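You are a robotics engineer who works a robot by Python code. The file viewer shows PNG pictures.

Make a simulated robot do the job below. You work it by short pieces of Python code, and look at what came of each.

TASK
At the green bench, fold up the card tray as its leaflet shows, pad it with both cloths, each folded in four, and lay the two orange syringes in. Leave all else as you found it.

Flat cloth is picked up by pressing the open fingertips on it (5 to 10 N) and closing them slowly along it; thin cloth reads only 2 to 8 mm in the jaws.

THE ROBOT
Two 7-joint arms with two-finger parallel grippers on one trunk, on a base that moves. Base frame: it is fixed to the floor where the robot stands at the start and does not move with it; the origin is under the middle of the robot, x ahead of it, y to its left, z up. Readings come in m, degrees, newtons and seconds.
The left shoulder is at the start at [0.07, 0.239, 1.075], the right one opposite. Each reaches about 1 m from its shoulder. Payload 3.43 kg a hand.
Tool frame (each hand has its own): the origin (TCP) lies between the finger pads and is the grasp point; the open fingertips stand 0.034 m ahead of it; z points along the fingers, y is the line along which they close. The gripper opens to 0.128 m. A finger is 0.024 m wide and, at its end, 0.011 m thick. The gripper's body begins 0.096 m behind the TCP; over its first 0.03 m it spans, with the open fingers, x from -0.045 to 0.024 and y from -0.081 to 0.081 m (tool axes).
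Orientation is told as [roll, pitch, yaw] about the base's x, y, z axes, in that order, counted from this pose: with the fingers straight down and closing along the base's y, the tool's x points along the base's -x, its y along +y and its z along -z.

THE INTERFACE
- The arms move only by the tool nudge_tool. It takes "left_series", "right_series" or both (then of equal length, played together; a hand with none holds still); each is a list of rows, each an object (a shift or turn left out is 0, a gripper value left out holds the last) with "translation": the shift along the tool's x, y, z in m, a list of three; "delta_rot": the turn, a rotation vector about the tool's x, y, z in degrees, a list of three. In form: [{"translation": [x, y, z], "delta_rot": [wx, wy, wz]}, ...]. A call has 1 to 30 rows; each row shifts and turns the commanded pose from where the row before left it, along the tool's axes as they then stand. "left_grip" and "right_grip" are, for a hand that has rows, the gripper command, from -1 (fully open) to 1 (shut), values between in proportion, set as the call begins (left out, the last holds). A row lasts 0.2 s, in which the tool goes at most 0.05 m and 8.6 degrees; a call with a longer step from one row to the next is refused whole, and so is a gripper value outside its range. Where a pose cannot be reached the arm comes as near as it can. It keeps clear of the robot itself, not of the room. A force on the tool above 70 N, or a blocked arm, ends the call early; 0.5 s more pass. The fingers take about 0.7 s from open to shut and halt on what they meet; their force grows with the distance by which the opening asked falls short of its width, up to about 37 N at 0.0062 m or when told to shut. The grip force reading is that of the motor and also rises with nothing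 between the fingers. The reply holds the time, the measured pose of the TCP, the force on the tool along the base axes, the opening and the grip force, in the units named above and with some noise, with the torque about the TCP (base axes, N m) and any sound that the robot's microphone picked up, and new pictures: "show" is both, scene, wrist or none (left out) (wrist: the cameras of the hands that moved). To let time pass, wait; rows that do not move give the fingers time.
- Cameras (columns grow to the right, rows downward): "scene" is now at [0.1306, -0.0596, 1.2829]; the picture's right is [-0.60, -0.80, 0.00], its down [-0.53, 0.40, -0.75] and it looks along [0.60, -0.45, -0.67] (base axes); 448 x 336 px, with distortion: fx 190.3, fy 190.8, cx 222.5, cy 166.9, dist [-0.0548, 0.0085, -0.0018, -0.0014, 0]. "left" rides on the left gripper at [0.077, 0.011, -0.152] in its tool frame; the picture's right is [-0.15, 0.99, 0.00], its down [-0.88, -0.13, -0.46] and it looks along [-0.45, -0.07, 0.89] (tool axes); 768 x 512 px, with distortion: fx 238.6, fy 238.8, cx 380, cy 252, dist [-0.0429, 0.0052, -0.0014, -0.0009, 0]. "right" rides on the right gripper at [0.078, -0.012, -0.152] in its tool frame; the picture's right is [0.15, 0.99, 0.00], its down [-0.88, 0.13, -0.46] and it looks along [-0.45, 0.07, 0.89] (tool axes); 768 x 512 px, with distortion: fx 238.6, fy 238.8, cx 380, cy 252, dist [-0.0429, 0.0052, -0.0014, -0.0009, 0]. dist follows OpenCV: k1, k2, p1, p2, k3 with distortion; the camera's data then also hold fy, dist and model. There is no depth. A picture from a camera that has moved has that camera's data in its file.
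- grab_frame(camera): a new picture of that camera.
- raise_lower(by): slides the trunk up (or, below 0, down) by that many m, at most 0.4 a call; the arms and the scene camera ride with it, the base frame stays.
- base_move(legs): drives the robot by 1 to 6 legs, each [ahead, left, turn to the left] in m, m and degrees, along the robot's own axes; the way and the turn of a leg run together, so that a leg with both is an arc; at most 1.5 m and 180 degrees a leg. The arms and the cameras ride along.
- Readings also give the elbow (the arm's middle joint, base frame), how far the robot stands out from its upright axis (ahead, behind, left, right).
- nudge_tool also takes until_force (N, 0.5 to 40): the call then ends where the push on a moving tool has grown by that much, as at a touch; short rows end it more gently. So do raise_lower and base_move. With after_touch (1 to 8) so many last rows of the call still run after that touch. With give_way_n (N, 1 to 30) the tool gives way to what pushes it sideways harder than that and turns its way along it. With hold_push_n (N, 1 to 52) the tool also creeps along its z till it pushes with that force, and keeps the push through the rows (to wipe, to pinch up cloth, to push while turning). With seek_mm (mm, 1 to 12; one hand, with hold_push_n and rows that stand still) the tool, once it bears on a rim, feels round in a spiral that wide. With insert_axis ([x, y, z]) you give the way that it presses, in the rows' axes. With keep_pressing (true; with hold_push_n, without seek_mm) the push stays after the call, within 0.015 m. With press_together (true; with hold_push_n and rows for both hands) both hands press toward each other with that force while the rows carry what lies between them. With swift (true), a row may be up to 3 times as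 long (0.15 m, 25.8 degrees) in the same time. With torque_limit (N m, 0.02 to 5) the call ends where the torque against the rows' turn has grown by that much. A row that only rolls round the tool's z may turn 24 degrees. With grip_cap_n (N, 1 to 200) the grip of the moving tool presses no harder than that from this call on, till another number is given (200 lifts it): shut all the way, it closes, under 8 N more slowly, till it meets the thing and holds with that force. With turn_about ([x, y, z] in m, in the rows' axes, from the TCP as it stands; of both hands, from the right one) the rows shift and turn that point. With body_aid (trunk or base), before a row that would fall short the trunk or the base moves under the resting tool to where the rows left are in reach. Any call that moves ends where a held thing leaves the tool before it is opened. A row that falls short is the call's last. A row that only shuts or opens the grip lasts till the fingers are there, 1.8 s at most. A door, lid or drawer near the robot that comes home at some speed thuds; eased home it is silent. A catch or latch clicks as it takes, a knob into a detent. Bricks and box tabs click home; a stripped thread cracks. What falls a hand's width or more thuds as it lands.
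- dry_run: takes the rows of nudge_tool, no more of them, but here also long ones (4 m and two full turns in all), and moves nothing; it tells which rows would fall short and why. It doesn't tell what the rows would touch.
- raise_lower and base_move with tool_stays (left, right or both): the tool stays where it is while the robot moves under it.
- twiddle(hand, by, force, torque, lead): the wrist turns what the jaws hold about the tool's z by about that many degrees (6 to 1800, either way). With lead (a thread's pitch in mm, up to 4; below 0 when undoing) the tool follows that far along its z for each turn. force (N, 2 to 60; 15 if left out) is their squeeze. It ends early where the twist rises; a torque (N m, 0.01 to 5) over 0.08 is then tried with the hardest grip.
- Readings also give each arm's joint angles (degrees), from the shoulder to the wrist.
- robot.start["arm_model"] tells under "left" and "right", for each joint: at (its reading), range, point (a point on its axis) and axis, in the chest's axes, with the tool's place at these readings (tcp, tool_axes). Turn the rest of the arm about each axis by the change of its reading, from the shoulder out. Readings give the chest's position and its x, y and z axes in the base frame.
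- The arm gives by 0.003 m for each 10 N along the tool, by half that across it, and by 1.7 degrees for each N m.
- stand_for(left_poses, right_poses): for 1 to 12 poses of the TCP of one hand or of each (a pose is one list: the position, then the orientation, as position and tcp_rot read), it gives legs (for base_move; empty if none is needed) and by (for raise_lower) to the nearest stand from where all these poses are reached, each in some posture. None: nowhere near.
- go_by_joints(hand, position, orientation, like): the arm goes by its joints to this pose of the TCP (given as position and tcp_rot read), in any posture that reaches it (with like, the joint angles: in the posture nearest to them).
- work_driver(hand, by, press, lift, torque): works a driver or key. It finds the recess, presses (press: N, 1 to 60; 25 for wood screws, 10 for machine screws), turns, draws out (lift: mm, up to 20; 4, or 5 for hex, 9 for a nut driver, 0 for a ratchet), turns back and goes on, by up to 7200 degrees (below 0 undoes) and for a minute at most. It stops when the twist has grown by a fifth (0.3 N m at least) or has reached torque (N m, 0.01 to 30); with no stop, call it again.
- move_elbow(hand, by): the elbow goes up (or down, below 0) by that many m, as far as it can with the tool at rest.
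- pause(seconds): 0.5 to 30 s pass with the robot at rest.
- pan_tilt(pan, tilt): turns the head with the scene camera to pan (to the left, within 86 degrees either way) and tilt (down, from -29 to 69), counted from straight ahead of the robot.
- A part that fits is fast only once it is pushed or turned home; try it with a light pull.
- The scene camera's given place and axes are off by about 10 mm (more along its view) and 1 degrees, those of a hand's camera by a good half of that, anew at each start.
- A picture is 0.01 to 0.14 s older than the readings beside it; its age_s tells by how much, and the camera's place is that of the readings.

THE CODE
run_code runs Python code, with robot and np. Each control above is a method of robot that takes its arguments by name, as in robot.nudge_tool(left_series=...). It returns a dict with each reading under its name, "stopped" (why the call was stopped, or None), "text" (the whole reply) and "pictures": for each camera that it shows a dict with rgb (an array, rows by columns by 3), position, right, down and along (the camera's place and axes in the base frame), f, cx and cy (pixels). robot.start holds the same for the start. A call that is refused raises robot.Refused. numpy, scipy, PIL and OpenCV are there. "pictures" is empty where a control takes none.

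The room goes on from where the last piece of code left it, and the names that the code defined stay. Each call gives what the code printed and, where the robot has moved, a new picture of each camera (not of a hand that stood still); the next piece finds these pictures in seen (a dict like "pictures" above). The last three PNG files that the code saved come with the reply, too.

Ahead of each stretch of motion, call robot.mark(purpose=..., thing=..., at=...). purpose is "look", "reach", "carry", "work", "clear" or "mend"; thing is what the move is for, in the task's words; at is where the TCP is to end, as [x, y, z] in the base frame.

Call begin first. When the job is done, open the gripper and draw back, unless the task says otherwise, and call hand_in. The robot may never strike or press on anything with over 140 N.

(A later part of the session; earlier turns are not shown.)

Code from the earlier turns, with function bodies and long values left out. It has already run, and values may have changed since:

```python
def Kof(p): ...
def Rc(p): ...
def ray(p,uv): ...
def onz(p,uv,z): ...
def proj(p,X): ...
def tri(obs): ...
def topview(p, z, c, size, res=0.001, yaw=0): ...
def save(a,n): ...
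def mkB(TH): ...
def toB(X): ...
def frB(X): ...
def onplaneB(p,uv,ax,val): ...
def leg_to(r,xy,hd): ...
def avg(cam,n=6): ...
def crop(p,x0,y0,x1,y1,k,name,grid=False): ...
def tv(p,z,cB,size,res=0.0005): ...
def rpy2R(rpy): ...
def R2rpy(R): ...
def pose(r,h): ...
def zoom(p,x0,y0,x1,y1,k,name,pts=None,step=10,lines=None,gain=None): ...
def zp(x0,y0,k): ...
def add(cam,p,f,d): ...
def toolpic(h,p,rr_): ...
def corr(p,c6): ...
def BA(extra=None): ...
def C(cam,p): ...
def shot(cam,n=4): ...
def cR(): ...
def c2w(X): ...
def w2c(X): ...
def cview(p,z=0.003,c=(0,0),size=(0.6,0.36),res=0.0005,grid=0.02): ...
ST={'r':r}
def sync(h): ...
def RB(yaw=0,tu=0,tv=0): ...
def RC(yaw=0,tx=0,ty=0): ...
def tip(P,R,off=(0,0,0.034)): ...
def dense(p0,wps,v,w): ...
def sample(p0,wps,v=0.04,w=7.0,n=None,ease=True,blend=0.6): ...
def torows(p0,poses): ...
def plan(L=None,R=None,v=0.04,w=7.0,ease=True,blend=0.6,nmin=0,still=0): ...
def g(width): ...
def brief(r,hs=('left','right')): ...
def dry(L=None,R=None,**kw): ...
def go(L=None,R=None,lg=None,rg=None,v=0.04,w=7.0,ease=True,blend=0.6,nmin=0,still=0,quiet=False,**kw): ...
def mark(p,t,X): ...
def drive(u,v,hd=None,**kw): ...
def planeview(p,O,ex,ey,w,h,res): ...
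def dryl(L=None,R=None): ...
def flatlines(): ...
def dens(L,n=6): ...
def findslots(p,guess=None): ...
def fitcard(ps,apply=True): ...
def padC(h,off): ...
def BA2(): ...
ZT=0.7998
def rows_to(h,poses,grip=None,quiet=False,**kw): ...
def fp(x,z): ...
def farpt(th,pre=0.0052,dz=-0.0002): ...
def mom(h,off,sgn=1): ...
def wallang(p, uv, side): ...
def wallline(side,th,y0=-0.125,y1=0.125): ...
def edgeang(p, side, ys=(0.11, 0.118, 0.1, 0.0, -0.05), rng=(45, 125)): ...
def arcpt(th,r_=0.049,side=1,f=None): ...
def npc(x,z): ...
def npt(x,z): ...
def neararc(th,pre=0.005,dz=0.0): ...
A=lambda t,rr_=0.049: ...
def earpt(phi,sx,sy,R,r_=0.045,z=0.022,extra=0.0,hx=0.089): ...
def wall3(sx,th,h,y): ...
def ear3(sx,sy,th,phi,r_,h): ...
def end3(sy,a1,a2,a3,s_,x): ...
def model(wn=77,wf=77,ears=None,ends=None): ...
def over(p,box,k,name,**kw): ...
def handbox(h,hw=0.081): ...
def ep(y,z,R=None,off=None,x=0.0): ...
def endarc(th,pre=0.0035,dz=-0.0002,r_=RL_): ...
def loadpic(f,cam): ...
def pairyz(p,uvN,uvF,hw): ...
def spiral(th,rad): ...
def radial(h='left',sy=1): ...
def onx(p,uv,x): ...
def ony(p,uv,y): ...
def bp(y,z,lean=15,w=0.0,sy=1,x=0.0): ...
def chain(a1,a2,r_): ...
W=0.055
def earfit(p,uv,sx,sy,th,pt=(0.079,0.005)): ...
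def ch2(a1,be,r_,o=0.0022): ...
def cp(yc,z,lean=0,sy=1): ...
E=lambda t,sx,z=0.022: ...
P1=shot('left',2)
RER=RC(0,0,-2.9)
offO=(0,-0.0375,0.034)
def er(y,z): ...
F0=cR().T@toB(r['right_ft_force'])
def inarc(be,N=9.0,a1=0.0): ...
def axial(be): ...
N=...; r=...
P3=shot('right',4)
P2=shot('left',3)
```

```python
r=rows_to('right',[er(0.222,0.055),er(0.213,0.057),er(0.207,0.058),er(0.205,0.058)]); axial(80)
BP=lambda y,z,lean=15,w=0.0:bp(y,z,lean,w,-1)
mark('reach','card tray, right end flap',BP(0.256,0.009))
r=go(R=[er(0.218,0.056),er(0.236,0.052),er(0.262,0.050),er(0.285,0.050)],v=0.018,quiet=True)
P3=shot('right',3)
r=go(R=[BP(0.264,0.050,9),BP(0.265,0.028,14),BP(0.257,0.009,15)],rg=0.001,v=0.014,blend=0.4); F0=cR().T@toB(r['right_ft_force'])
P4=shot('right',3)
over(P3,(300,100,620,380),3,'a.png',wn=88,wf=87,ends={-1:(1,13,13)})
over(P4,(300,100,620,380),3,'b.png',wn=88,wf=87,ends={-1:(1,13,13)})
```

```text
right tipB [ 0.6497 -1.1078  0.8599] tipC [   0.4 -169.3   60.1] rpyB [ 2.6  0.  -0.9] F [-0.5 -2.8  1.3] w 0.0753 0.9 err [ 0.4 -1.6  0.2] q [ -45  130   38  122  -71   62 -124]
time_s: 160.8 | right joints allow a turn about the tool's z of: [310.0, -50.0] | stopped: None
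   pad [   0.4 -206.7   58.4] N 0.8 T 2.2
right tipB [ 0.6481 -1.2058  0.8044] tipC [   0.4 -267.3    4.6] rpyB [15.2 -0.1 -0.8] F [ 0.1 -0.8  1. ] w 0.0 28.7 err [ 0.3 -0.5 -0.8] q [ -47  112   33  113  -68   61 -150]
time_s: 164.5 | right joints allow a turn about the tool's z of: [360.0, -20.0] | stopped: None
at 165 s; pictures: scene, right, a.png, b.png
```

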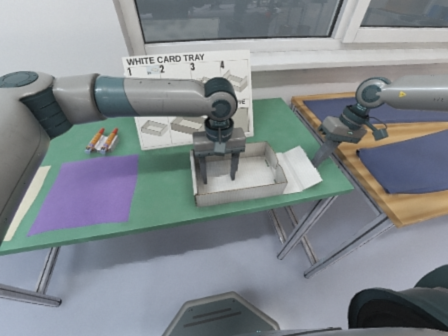

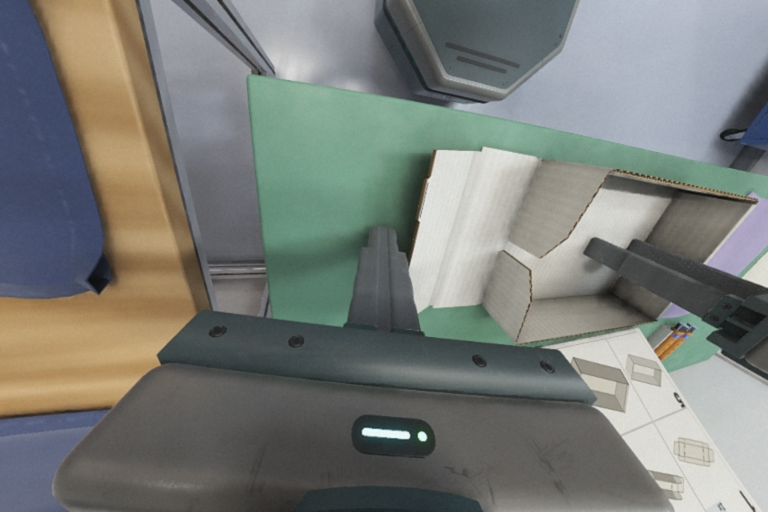

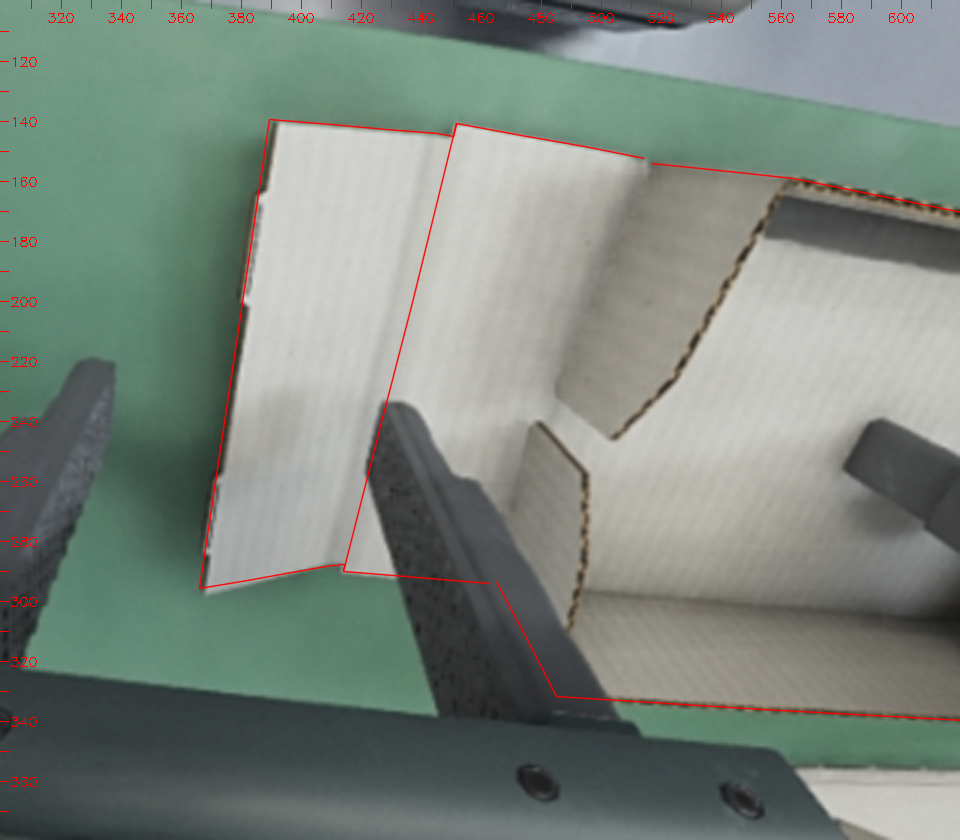

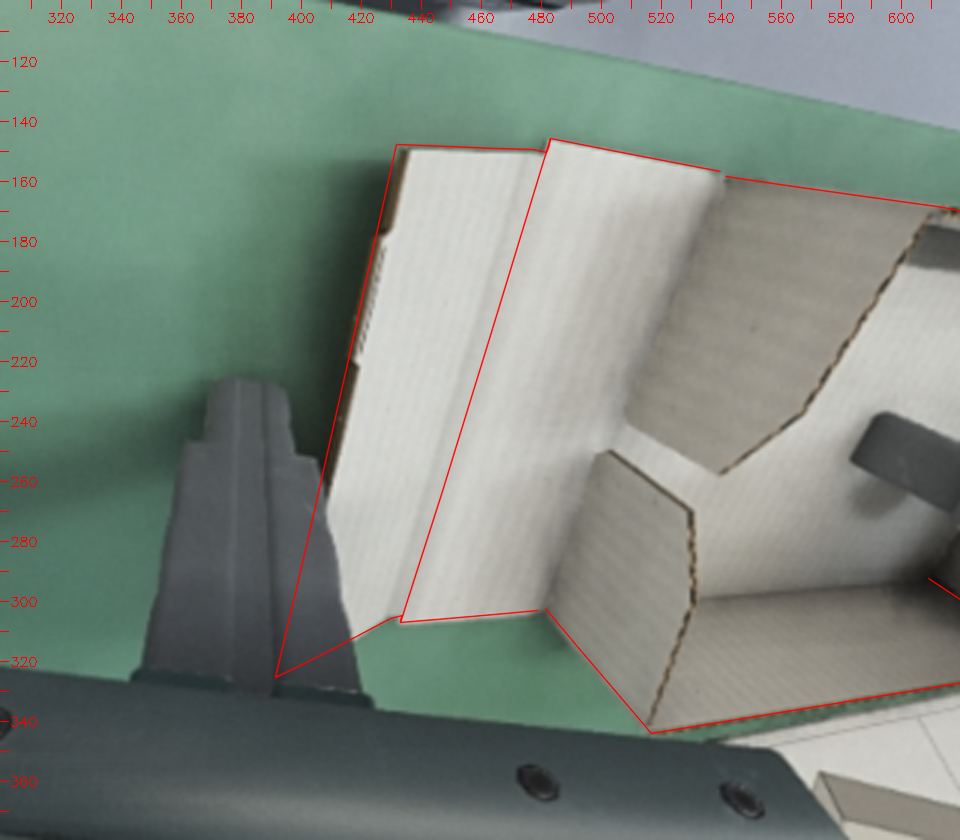

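```python
mark('work','card tray, right end wall',BP(*chain(50,98,0.035)))
ps=[BP(0.247,0.011),BP(0.237,0.018),BP(0.225,0.027),BP(0.212,0.034)]+[BP(*chain(*q)) for q in[(7,75,0.034),(17,77,0.034),(28,82,0.034),(39,89,0.035),(47,95,0.035),(50,98,0.035)]]
r=rows_to('right',ps); print(padC('right',(0,0.0105,0.033))*1000,chain(50,98,0.035))
P4=shot('right',3);P2=shot('left',3)
kw=dict(wn=88,wf=87,ears={(-1,-1):86,(1,-1):85},ends={-1:(50,23,23)})
over(P4,(300,100,620,380),3,'a.png',**kw);over(P2,(0,140,260,420),3,'b.png',**kw)
```

```text
right tipB [ 0.6495 -1.118   0.8836] tipC [   0.3 -179.5   83.8] rpyB [15.1 -0.1 -0.8] F [ 0.3 -2.8  0. ] w 0.0 28.9 err [ 0.3 -1.7 -0.7] q [ -43  121   39  119  -62   62 -137]
time_s: 167.0 | right joints allow a turn about the tool's z of: [340.0, -40.0] | stopped: None
[   0.3076 -169.6154   87.4747] [0.168  0.0881]
at 167 s; pictures: scene, right, a.png, b.png
```

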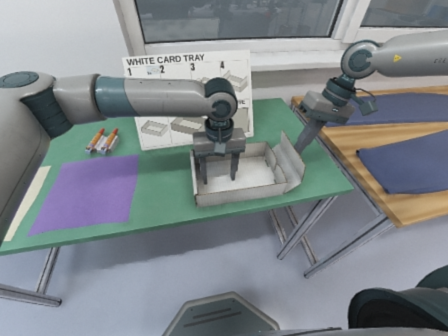

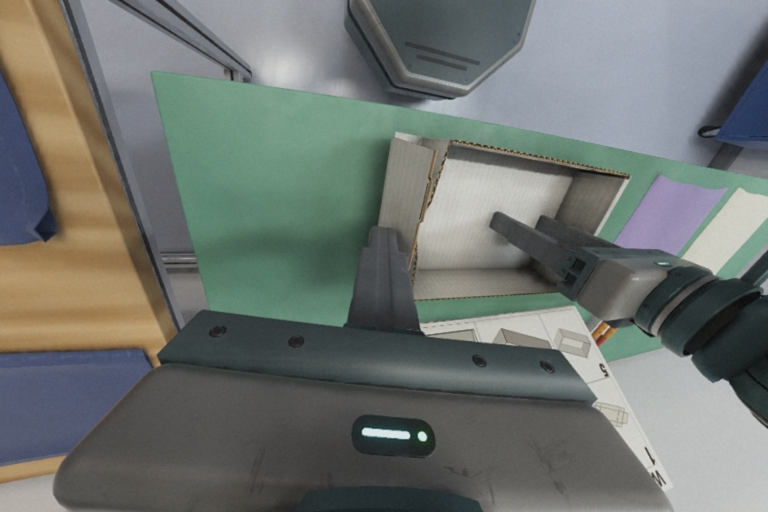

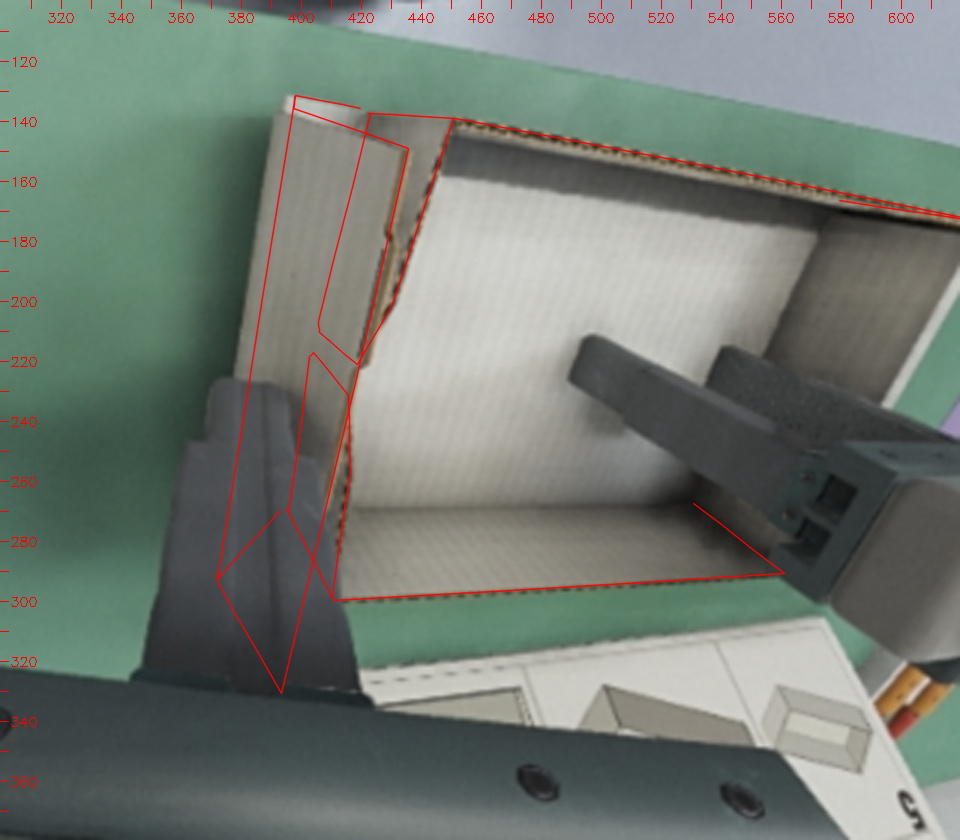

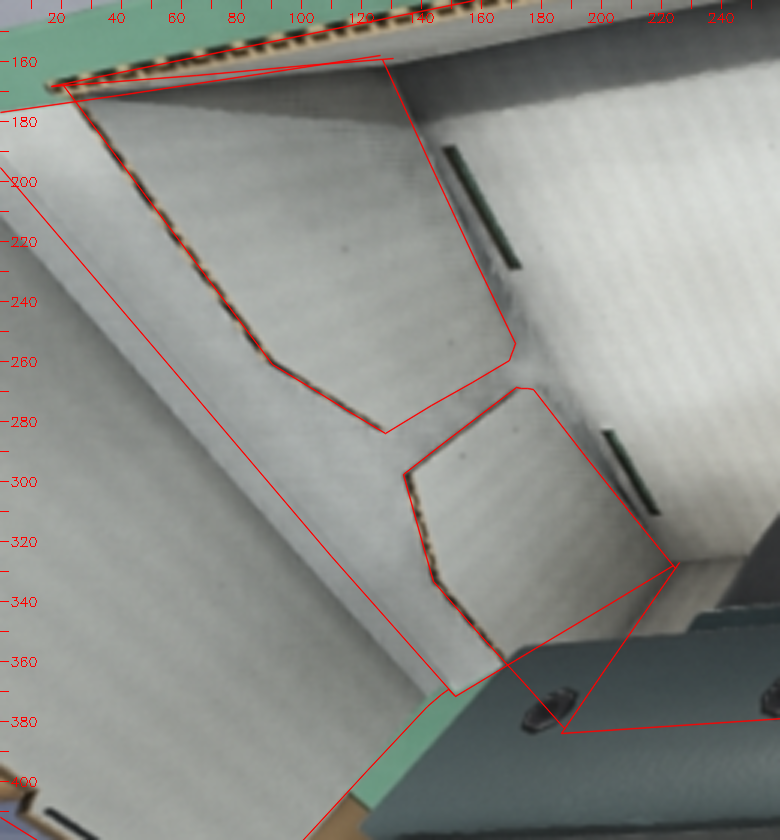

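```python
ps=[BP(*chain(66,113,0.035),14.5,W),BP(*chain(72,117,0.035),12,W),BP(*chain(79,122,0.035),8,W),BP(*chain(85,128,0.0355),4.5,W)]
ps+=[BP(*ch2(88,be,0.0317,0.0022-0.0015*(be-42)/50),2.5-2.5*(be-42)/50,W) for be in(47,58,70,82,90,94)]
mark('work','card tray, right inner wall',ps[-1])
r=rows_to('right',ps,grip=W); print(padC('right',(0,0.0105+W/2,0.033))*1000,ch2(88,94,0.0317))
P4=shot('right',3);P2=shot('left',3)
kw=dict(wn=88,wf=87,ears={(-1,-1):90,(1,-1):90},ends={-1:(88,45,45)})
over(P4,(300,80,620,380),3,'a.png',**kw);over(P2,(0,140,300,420),3,'b.png',**kw)
```

```text
right tipB [ 0.6503 -1.0703  0.8699] tipC [   0.4 -131.8   70.1] rpyB [ 0.4 -0.1 -1. ] F [-1.  -0.5  5.9] w 0.0555 0.0 err [ 0.4 -0.3  1.3] q [ -45  138   39  123  -69   60 -119]
time_s: 169.6 | right joints allow a turn about the tool's z of: [290.0, -50.0] | stopped: None
[  0.516  -93.7884  71.3661] [0.0938 0.0713]
at 170 s; pictures: scene, right, a.png, b.png
```

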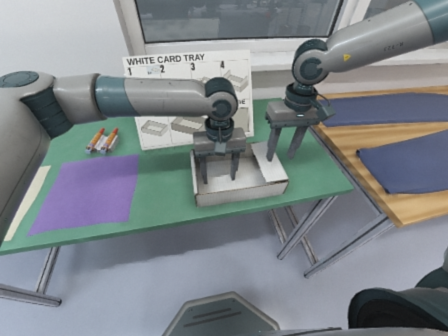

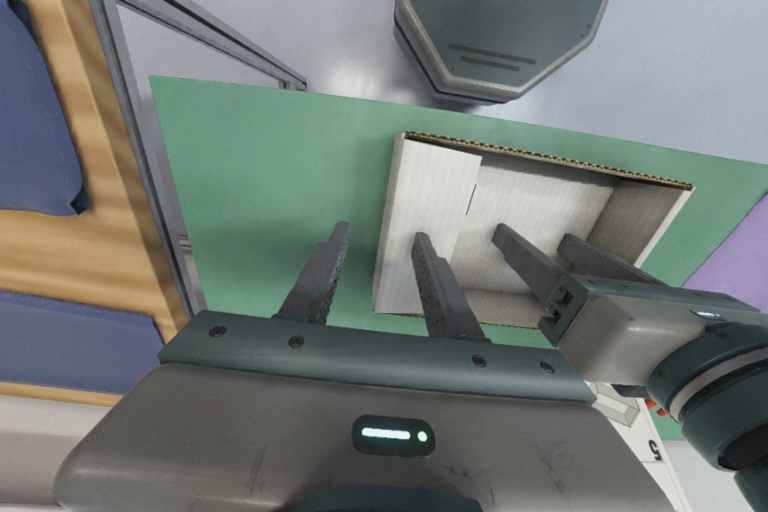

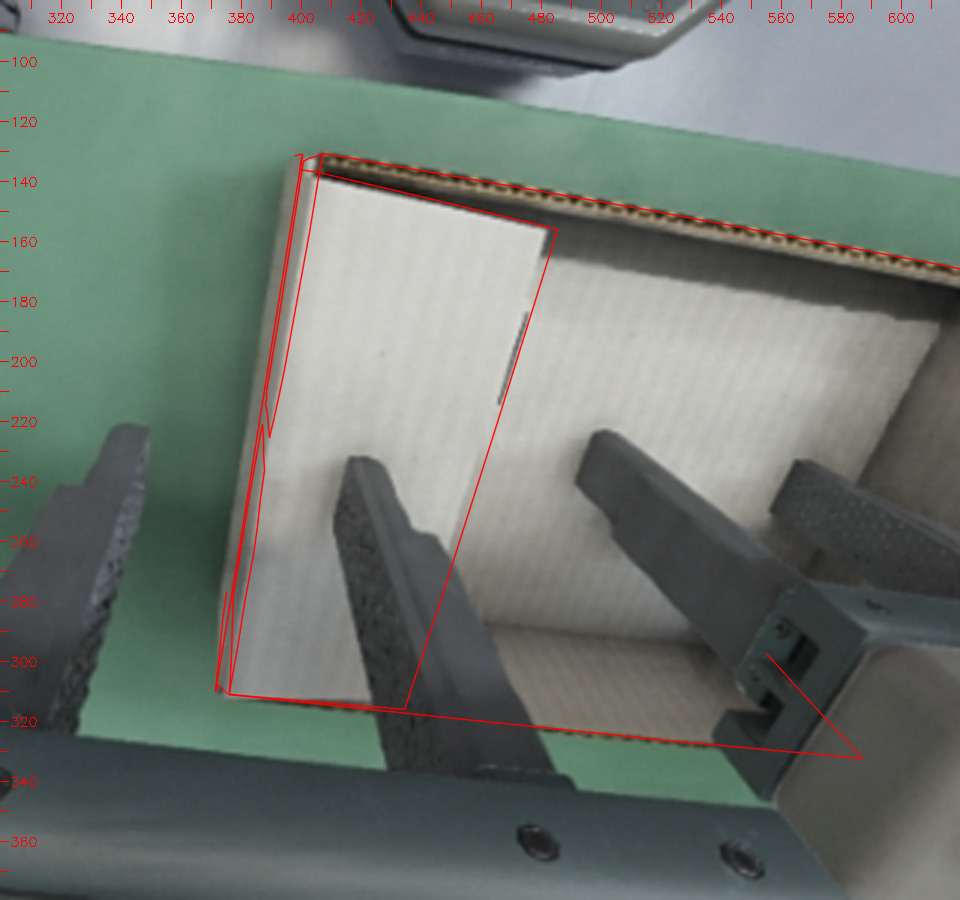

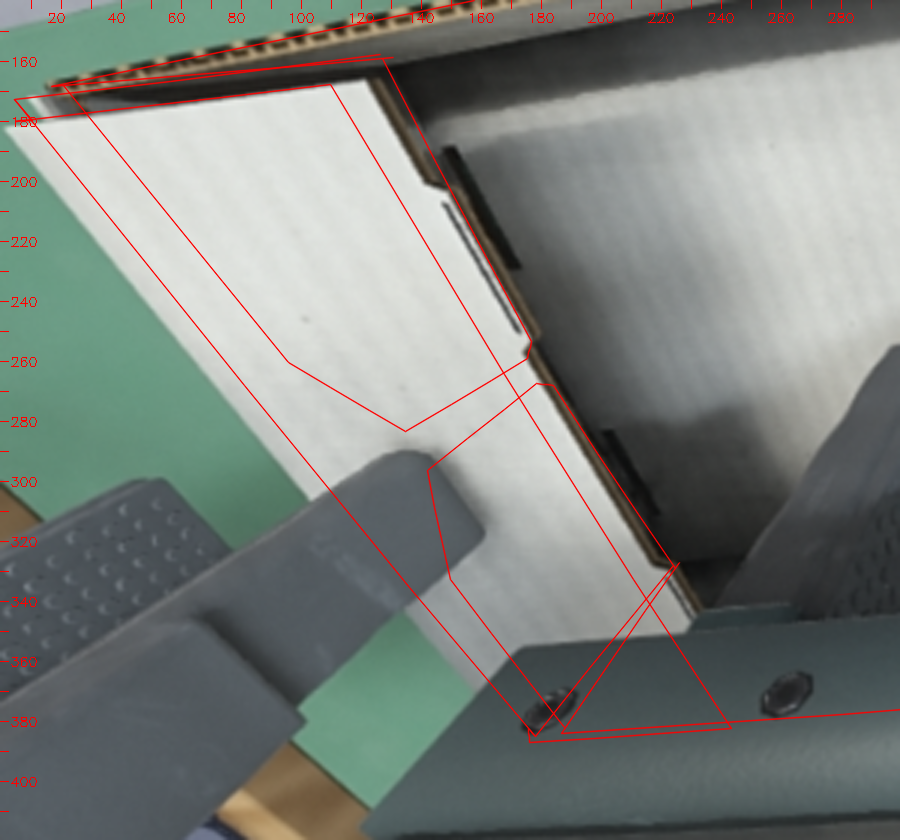

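```python
CP=lambda y,z:cp(y,z,0,-1)
mark('work','card tray, right inner wall',CP(0.1243,0.02))
r=rows_to('right',[CP(0.1255,0.065),CP(0.1245,0.060),CP(0.1245,0.056)],grip=0.041)
if np.linalg.norm(r['right_ft_force'])<18:
    r=rows_to('right',[CP(0.1195,0.051),CP(0.1185,0.044),CP(0.1185,0.036),CP(0.1187,0.028),CP(0.1195,0.021),CP(0.121,0.018)],grip=0.028)
    if np.linalg.norm(r['right_ft_force'])<15:
        r=rows_to('right',[CP(0.123,0.020),CP(0.1243,0.022),CP(0.1243,0.024),CP(0.1243,0.025),CP(0.1243,0.025),CP(0.1243,0.025)],grip=0.0,grip_cap_n=22)
P2=shot('left',5)
zoom(P2,0,140,300,380,4,'a.png')
```

```text
right tipB [ 0.6511 -1.0628  0.8573] tipC [   1.1 -124.3   57.5] rpyB [ 0.1 -0.1 -1. ] F [-0.5 -0.1  4.7] w 0.0414 0.9 err [1.1 0.2 1.5] q [ -46  139   39  123  -70   59 -117]
time_s: 170.7 | right joints allow a turn about the tool's z of: [290.0, -60.0] | stopped: None
right tipB [ 0.6508 -1.0569  0.82  ] tipC [   0.7 -118.3   20.2] rpyB [ 0.7 -0.2 -0.9] F [-0.2  4.1  6.1] w 0.0291 2.4 err [0.6 2.3 2.2] q [ -50  140   37  124  -75   54 -114]
time_s: 172.4 | right joints allow a turn about the tool's z of: [290.0, -60.0] | stopped: None
right tipB [ 0.6502 -1.0623  0.8204] tipC [   0.2 -123.8   20.6] rpyB [ 0.3  0.  -0.9] F [ 1.5  3.4 -3.4] w 0.0138 16.1 err [ 0.2  0.4 -4.4] q [ -50  140   37  124  -75   55 -114]
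time_s: 174.0 | right joints allow a turn about the tool's z of: [290.0, -60.0] | stopped: None
at 175 s; pictures: scene, right, a.png
```

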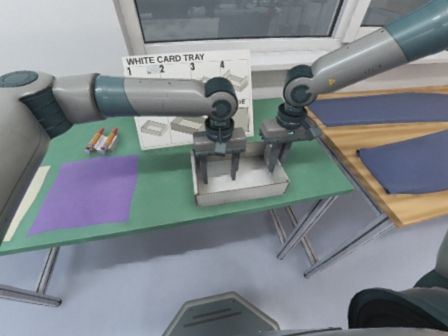

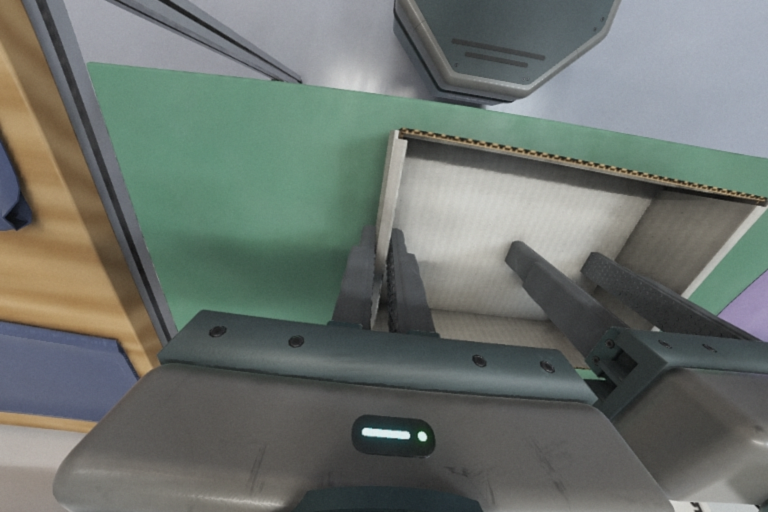

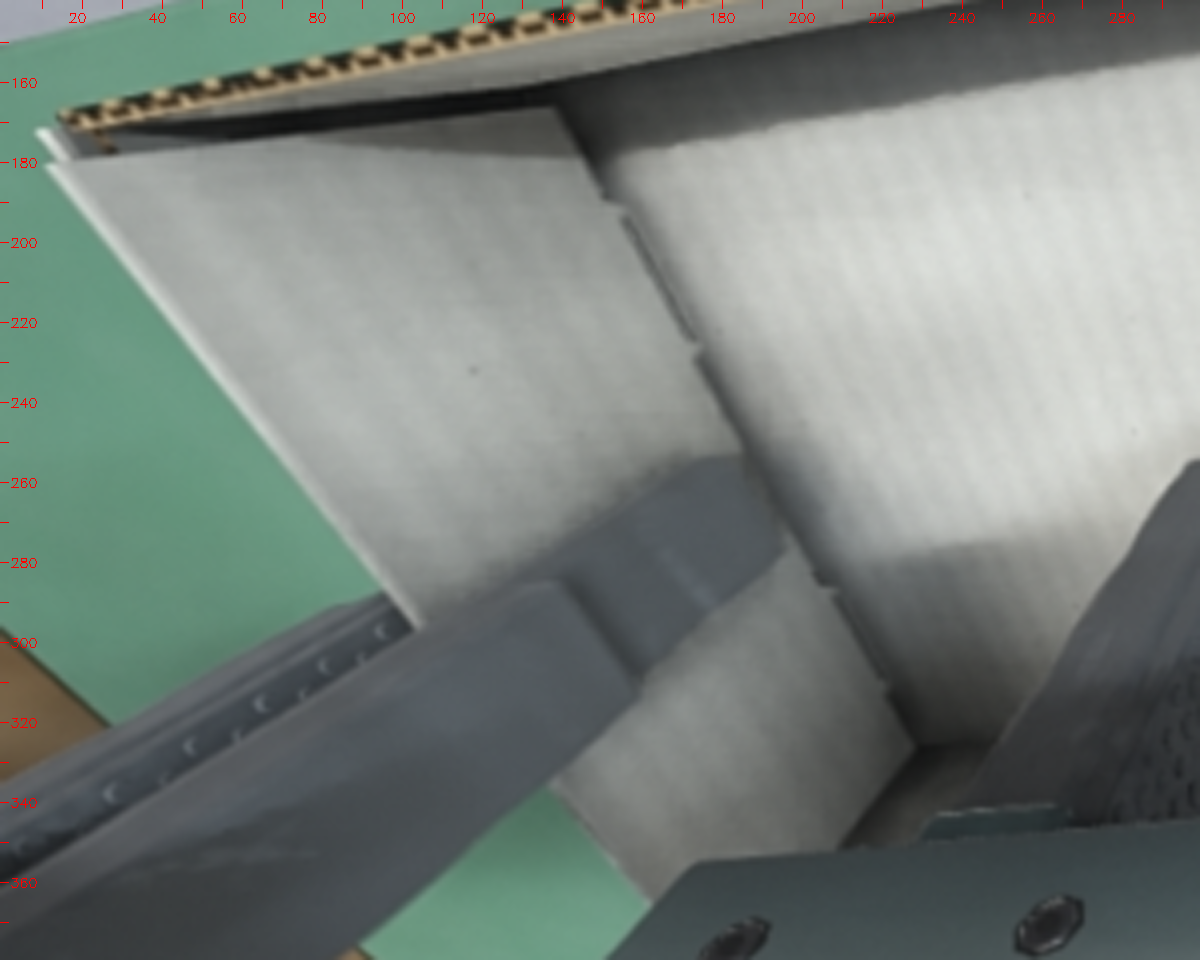

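```python
r=rows_to('right',[CP(0.1246,0.025),CP(0.1246,0.0245),CP(0.1246,0.024),CP(0.1246,0.024)],grip=0.0,grip_cap_n=28)
P2=shot('left',5)
zoom(P2,0,140,300,380,4,'a.png')
```

```text
right tipB [ 0.6507 -1.0651  0.8204] tipC [   0.8 -126.5   20.6] rpyB [-0.3  0.1 -1. ] F [-0.8 -3.4 -8.8] w 0.0081 36.8 err [ 0.8 -1.8 -3.4] q [ -50  140   37  123  -75   55 -114]
time_s: 176.6 | right joints allow a turn about the tool's z of: [290.0, -60.0] | stopped: None
at 177 s; pictures: scene, a.png
```

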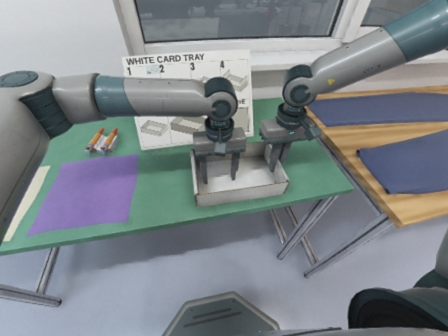

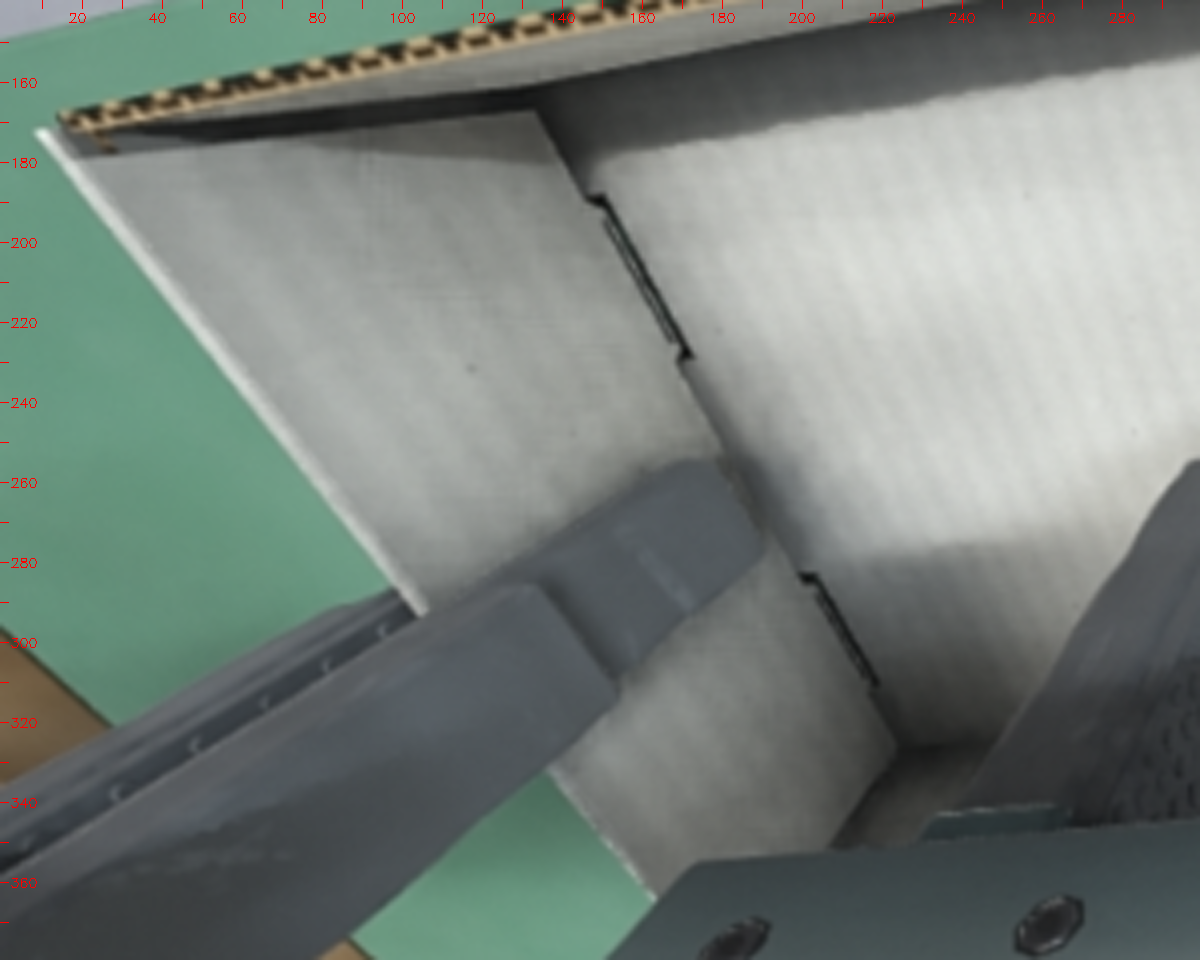

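```python
r=rows_to('right',[CP(0.128,0.018),CP(0.130,0.015)])
r=rows_to('right',[CP(0.1302,0.015),CP(0.1302,0.0135),CP(0.1302,0.012),CP(0.1302,0.012)],grip=0.0125,grip_cap_n=16)
P2=shot('left',5)
zoom(P2,0,140,300,380,4,'a.png')
```

```text
right tipB [ 0.6508 -1.0652  0.8196] tipC [   0.8 -126.6   19.8] rpyB [-0.1  0.1 -0.9] F [-3.4  7.9  9.5] w 0.0081 36.8 err [0.9 3.4 4.8] q [ -50  140   37  123  -75   55 -115]
time_s: 177.6 | right joints allow a turn about the tool's z of: [290.0, -60.0] | stopped: None
right tipB [ 0.6515 -1.0664  0.8133] tipC [   1.6 -127.8   13.5] rpyB [ 0.7 -0.2 -0.9] F [0.5 5.9 3.3] w 0.0129 2.9 err [1.5 1.9 1.5] q [ -50  139   36  123  -76   54 -115]
time_s: 179.8 | right joints allow a turn about the tool's z of: [290.0, -60.0] | stopped: None
at 180 s; pictures: scene, right, a.png
```

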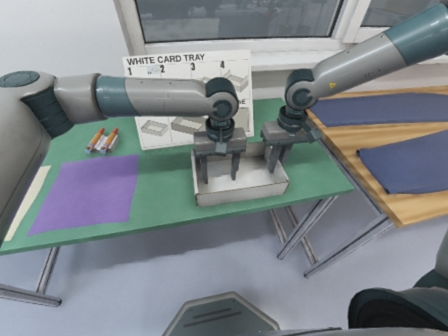

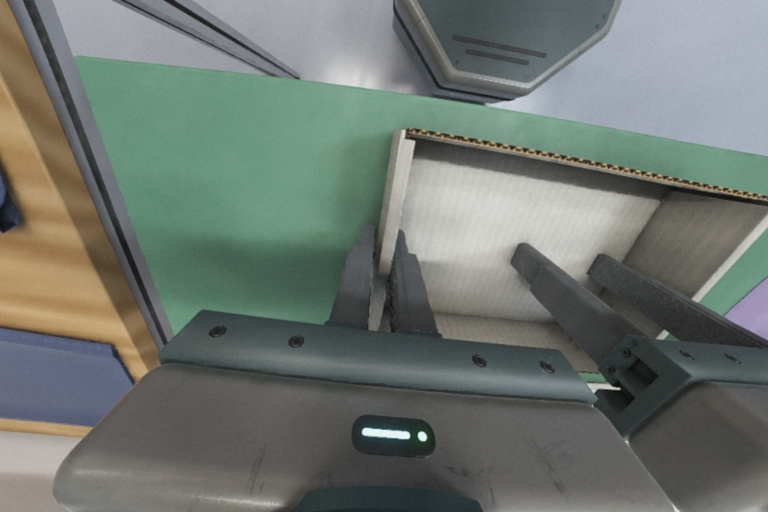

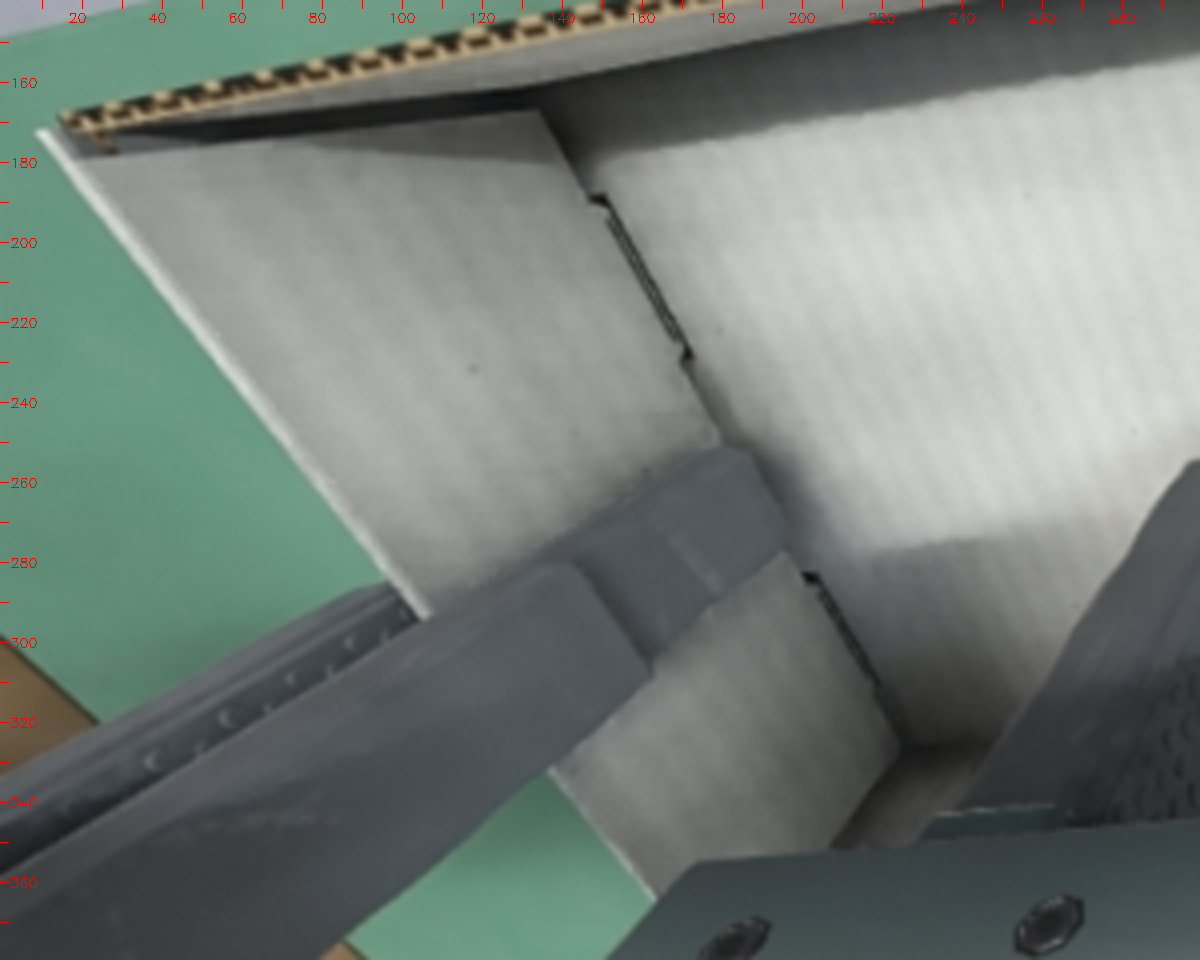

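```python
P2=shot('left',10);P4=shot('right',6)
zoom(P2,125,155,190,240,13,'a.png',gain=(10,220),lines=[proj(P2,[c2w([x,-y,0.003]) for x,y in [(-.0275,.1195),(-.0615,.1195),(-.0615,.1235)]])])
zoom(P4,385,120,430,165,20,'b.png');zoom(P2,0,155,45,200,20,'c.png')
```

```text
at 180 s; pictures: a.png, b.png, c.png
```

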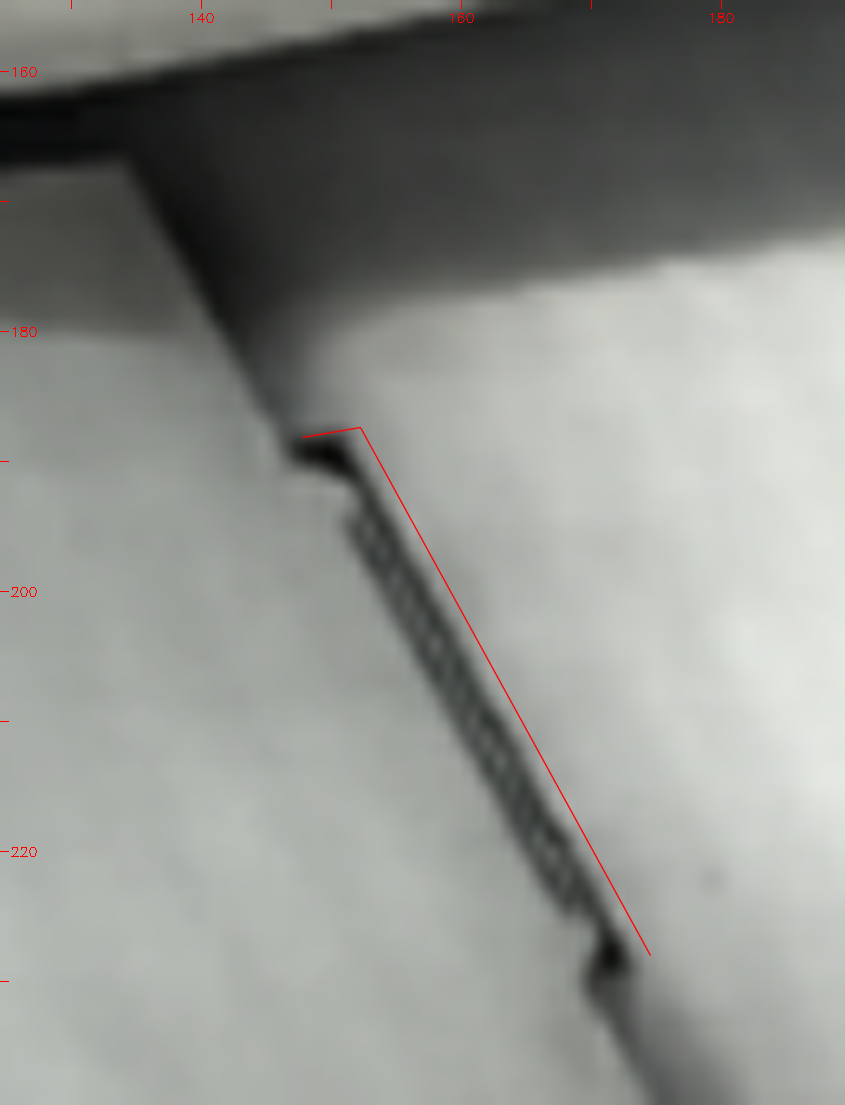

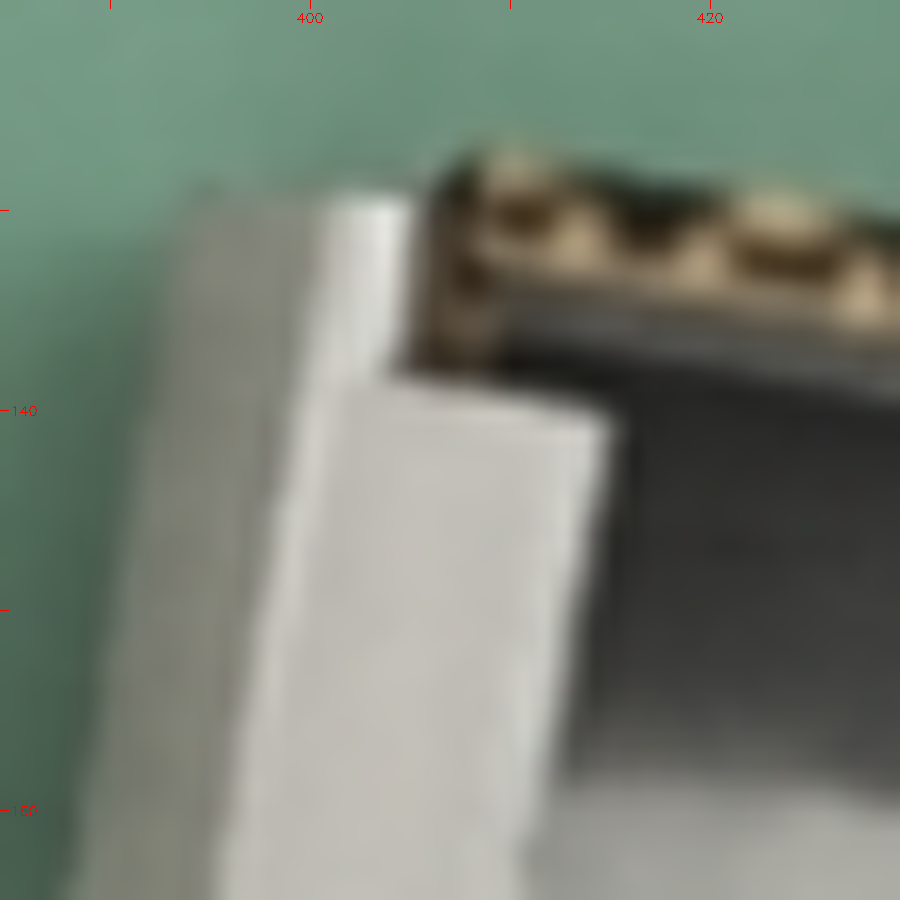

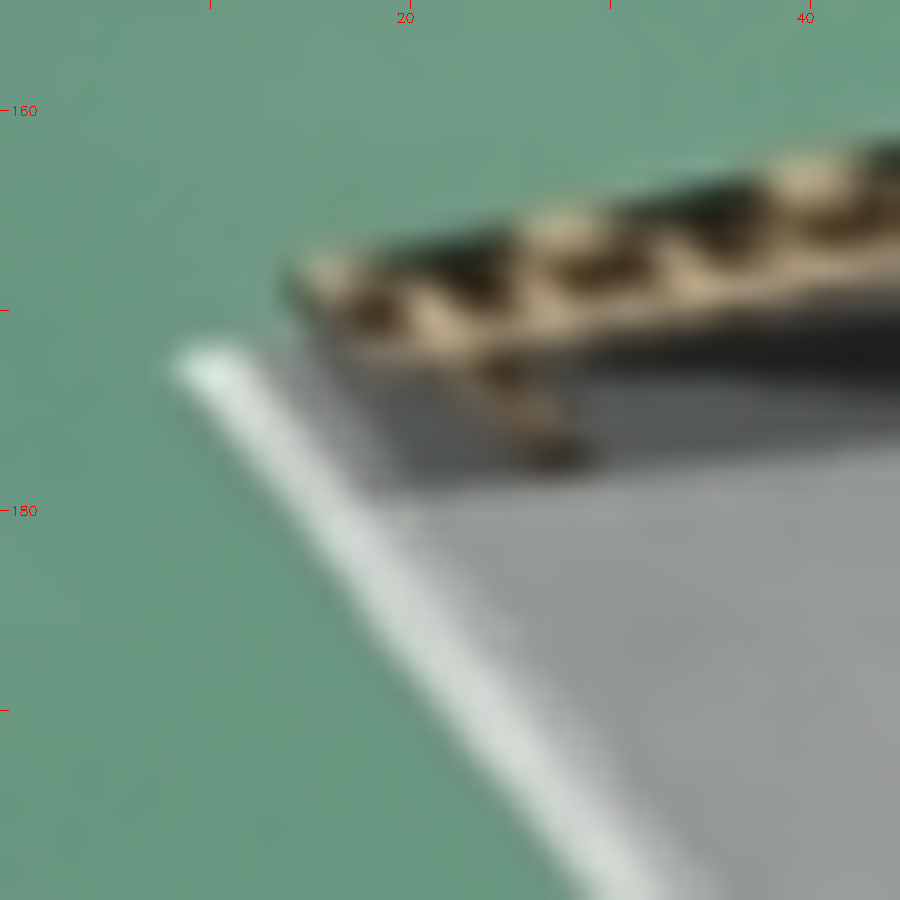

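```python
fl=zp(385,120,20);fr=zp(0,155,20)
for n,a,b in [('inner top',(612,420),(365,498)),('outer top inner edge',(412,195),(245,347)),('outer top outer edge',(333,190),(172,352))]:
    X,e=tri([(P4,fl(*a)),(P2,fr(*b))]);print(n,(w2c(X)*1000).round(1),e)
fr=zp(125,155,13)
print('inner bottom corner',ony(P2,fr(132,158),-0.1215),'slot edge',w2c(onz(P2,fr(490,690),ZT+0.003))*1000,'line',ony(P2,fr(455,720),-0.1215))
```

```text
inner top [ -80.3 -122.2   68.7] [0.9, 1.0]
outer top inner edge [ -84.5 -128.    65.1] [0.4, 0.4]
outer top outer edge [ -84.5 -130.1   65.1] [0.8, 0.9]
inner bottom corner [ -77.7402 -121.5       5.9035] slot edge [ -45.3322 -120.3928    3.    ] line [ -44.268 -121.5      5.19 ]
at 180 s; pictures: none, as the robot has not moved
```

```python
r=rows_to('right',[CP(0.133,0.0125),CP(0.136,0.012),CP(0.137,0.009),CP(0.137,0.005),CP(0.137,0.002),CP(0.137,0.001)]); brief(r,('left',))
P2=shot('left',8)
zoom(P2,125,155,190,240,13,'a.png',gain=(10,220),lines=[proj(P2,[c2w([x,-y,0.003]) for x,y in [(-.0275,.1195),(-.0615,.1195),(-.0615,.1235)]])])
```

```text
right tipB [ 0.6518 -1.0679  0.8074] tipC [   1.9 -129.3    7.6] rpyB [ 0.3 -0.4 -0.9] F [-0.6 20.1 12.2] w 0.0147 10.4 err [1.7 7.5 6.6] q [ -51  140   36  123  -77   53 -114]
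time_s: 181.2 | right joints allow a turn about the tool's z of: [290.0, -60.0] | stopped: None
left tipB [ 0.654  -0.8893  0.8025] tipC [ 1.4 49.2  2.7] rpyB [-0.2  0.  -1. ] F [ 0.2 -6.4 30.3] w 0.0741 0.2 err [ 0.5 -1.5  0. ] q [ 93   6 -94 101  92 -86  94]
time_s: 181.2 | right joints allow a turn about the tool's z of: [290.0, -60.0] | stopped: None
at 181 s; pictures: scene, right, a.png
```

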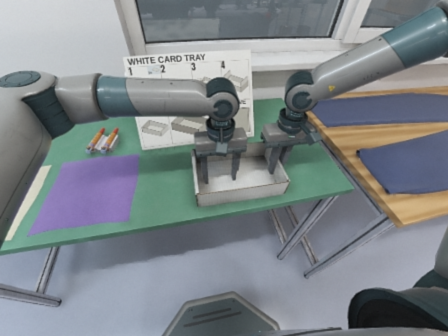

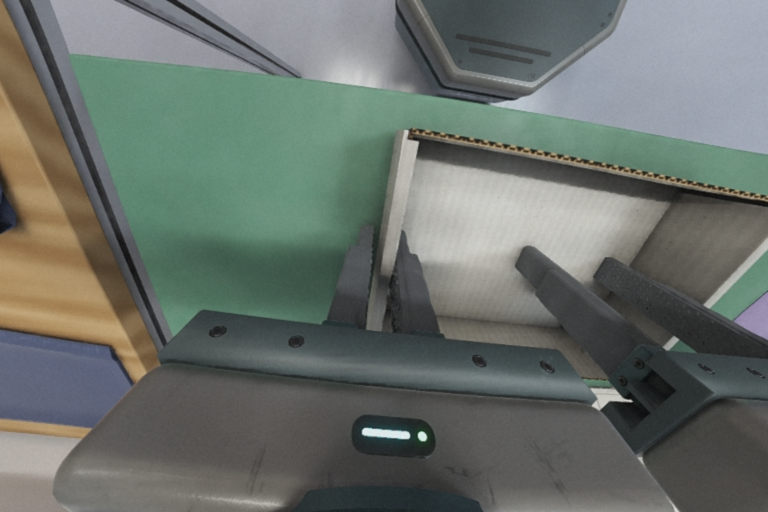

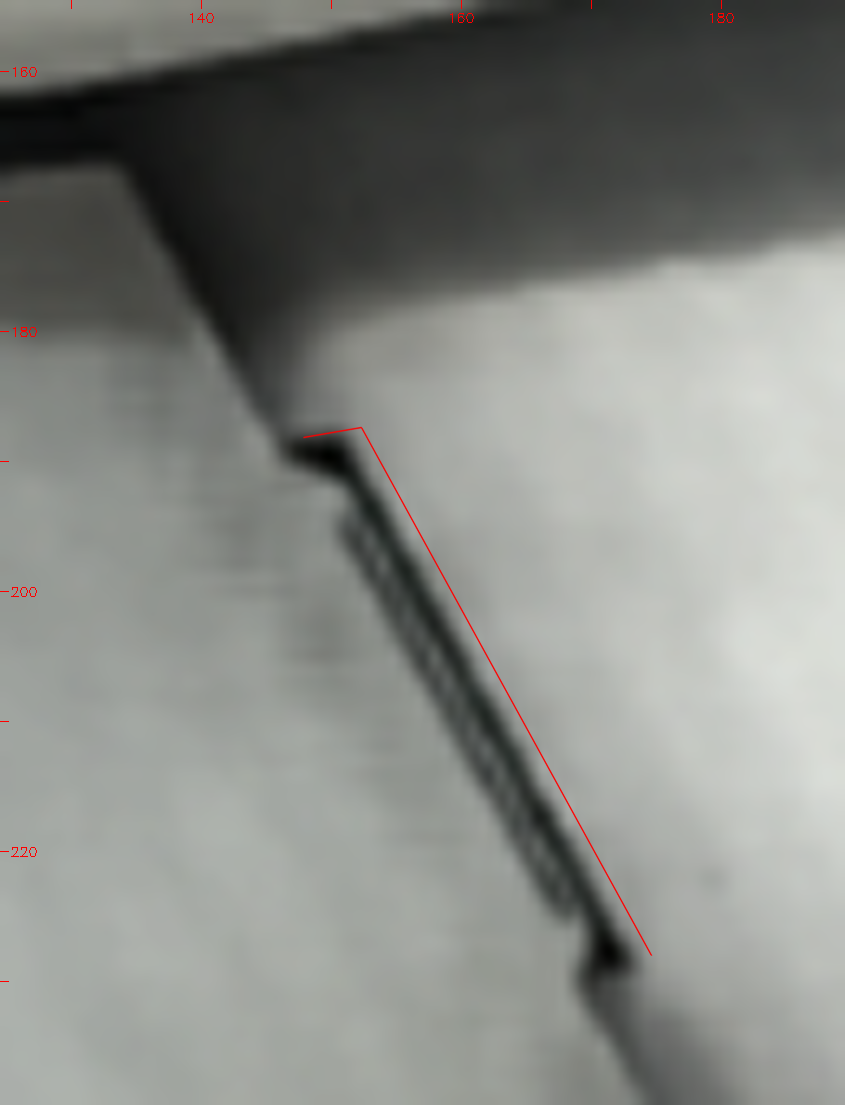

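```python
r=rows_to('right',[CP(0.133,0.003),CP(0.130,0.005),CP(0.128,0.006),CP(0.1265,0.0065),CP(0.125,0.007),CP(0.125,0.007)])
P2=shot('left',8)
zoom(P2,125,155,190,240,13,'a.png',gain=(10,220),lines=[proj(P2,[c2w([x,-y,0.003]) for x,y in [(-.0275,.1195),(-.0615,.1195),(-.0615,.1235)]])])
```

```text
right tipB [ 0.6503 -1.0644  0.8061] tipC [   0.4 -125.9    6.3] rpyB [ 0.2 -0.1 -1. ] F [0.5 0.5 1.1] w 0.0123 0.5 err [ 0.3 -1.  -0.7] q [ -51  140   36  124  -77   53 -114]
time_s: 182.6 | right joints allow a turn about the tool's z of: [290.0, -60.0] | stopped: None
at 183 s; pictures: scene, right, a.png
```

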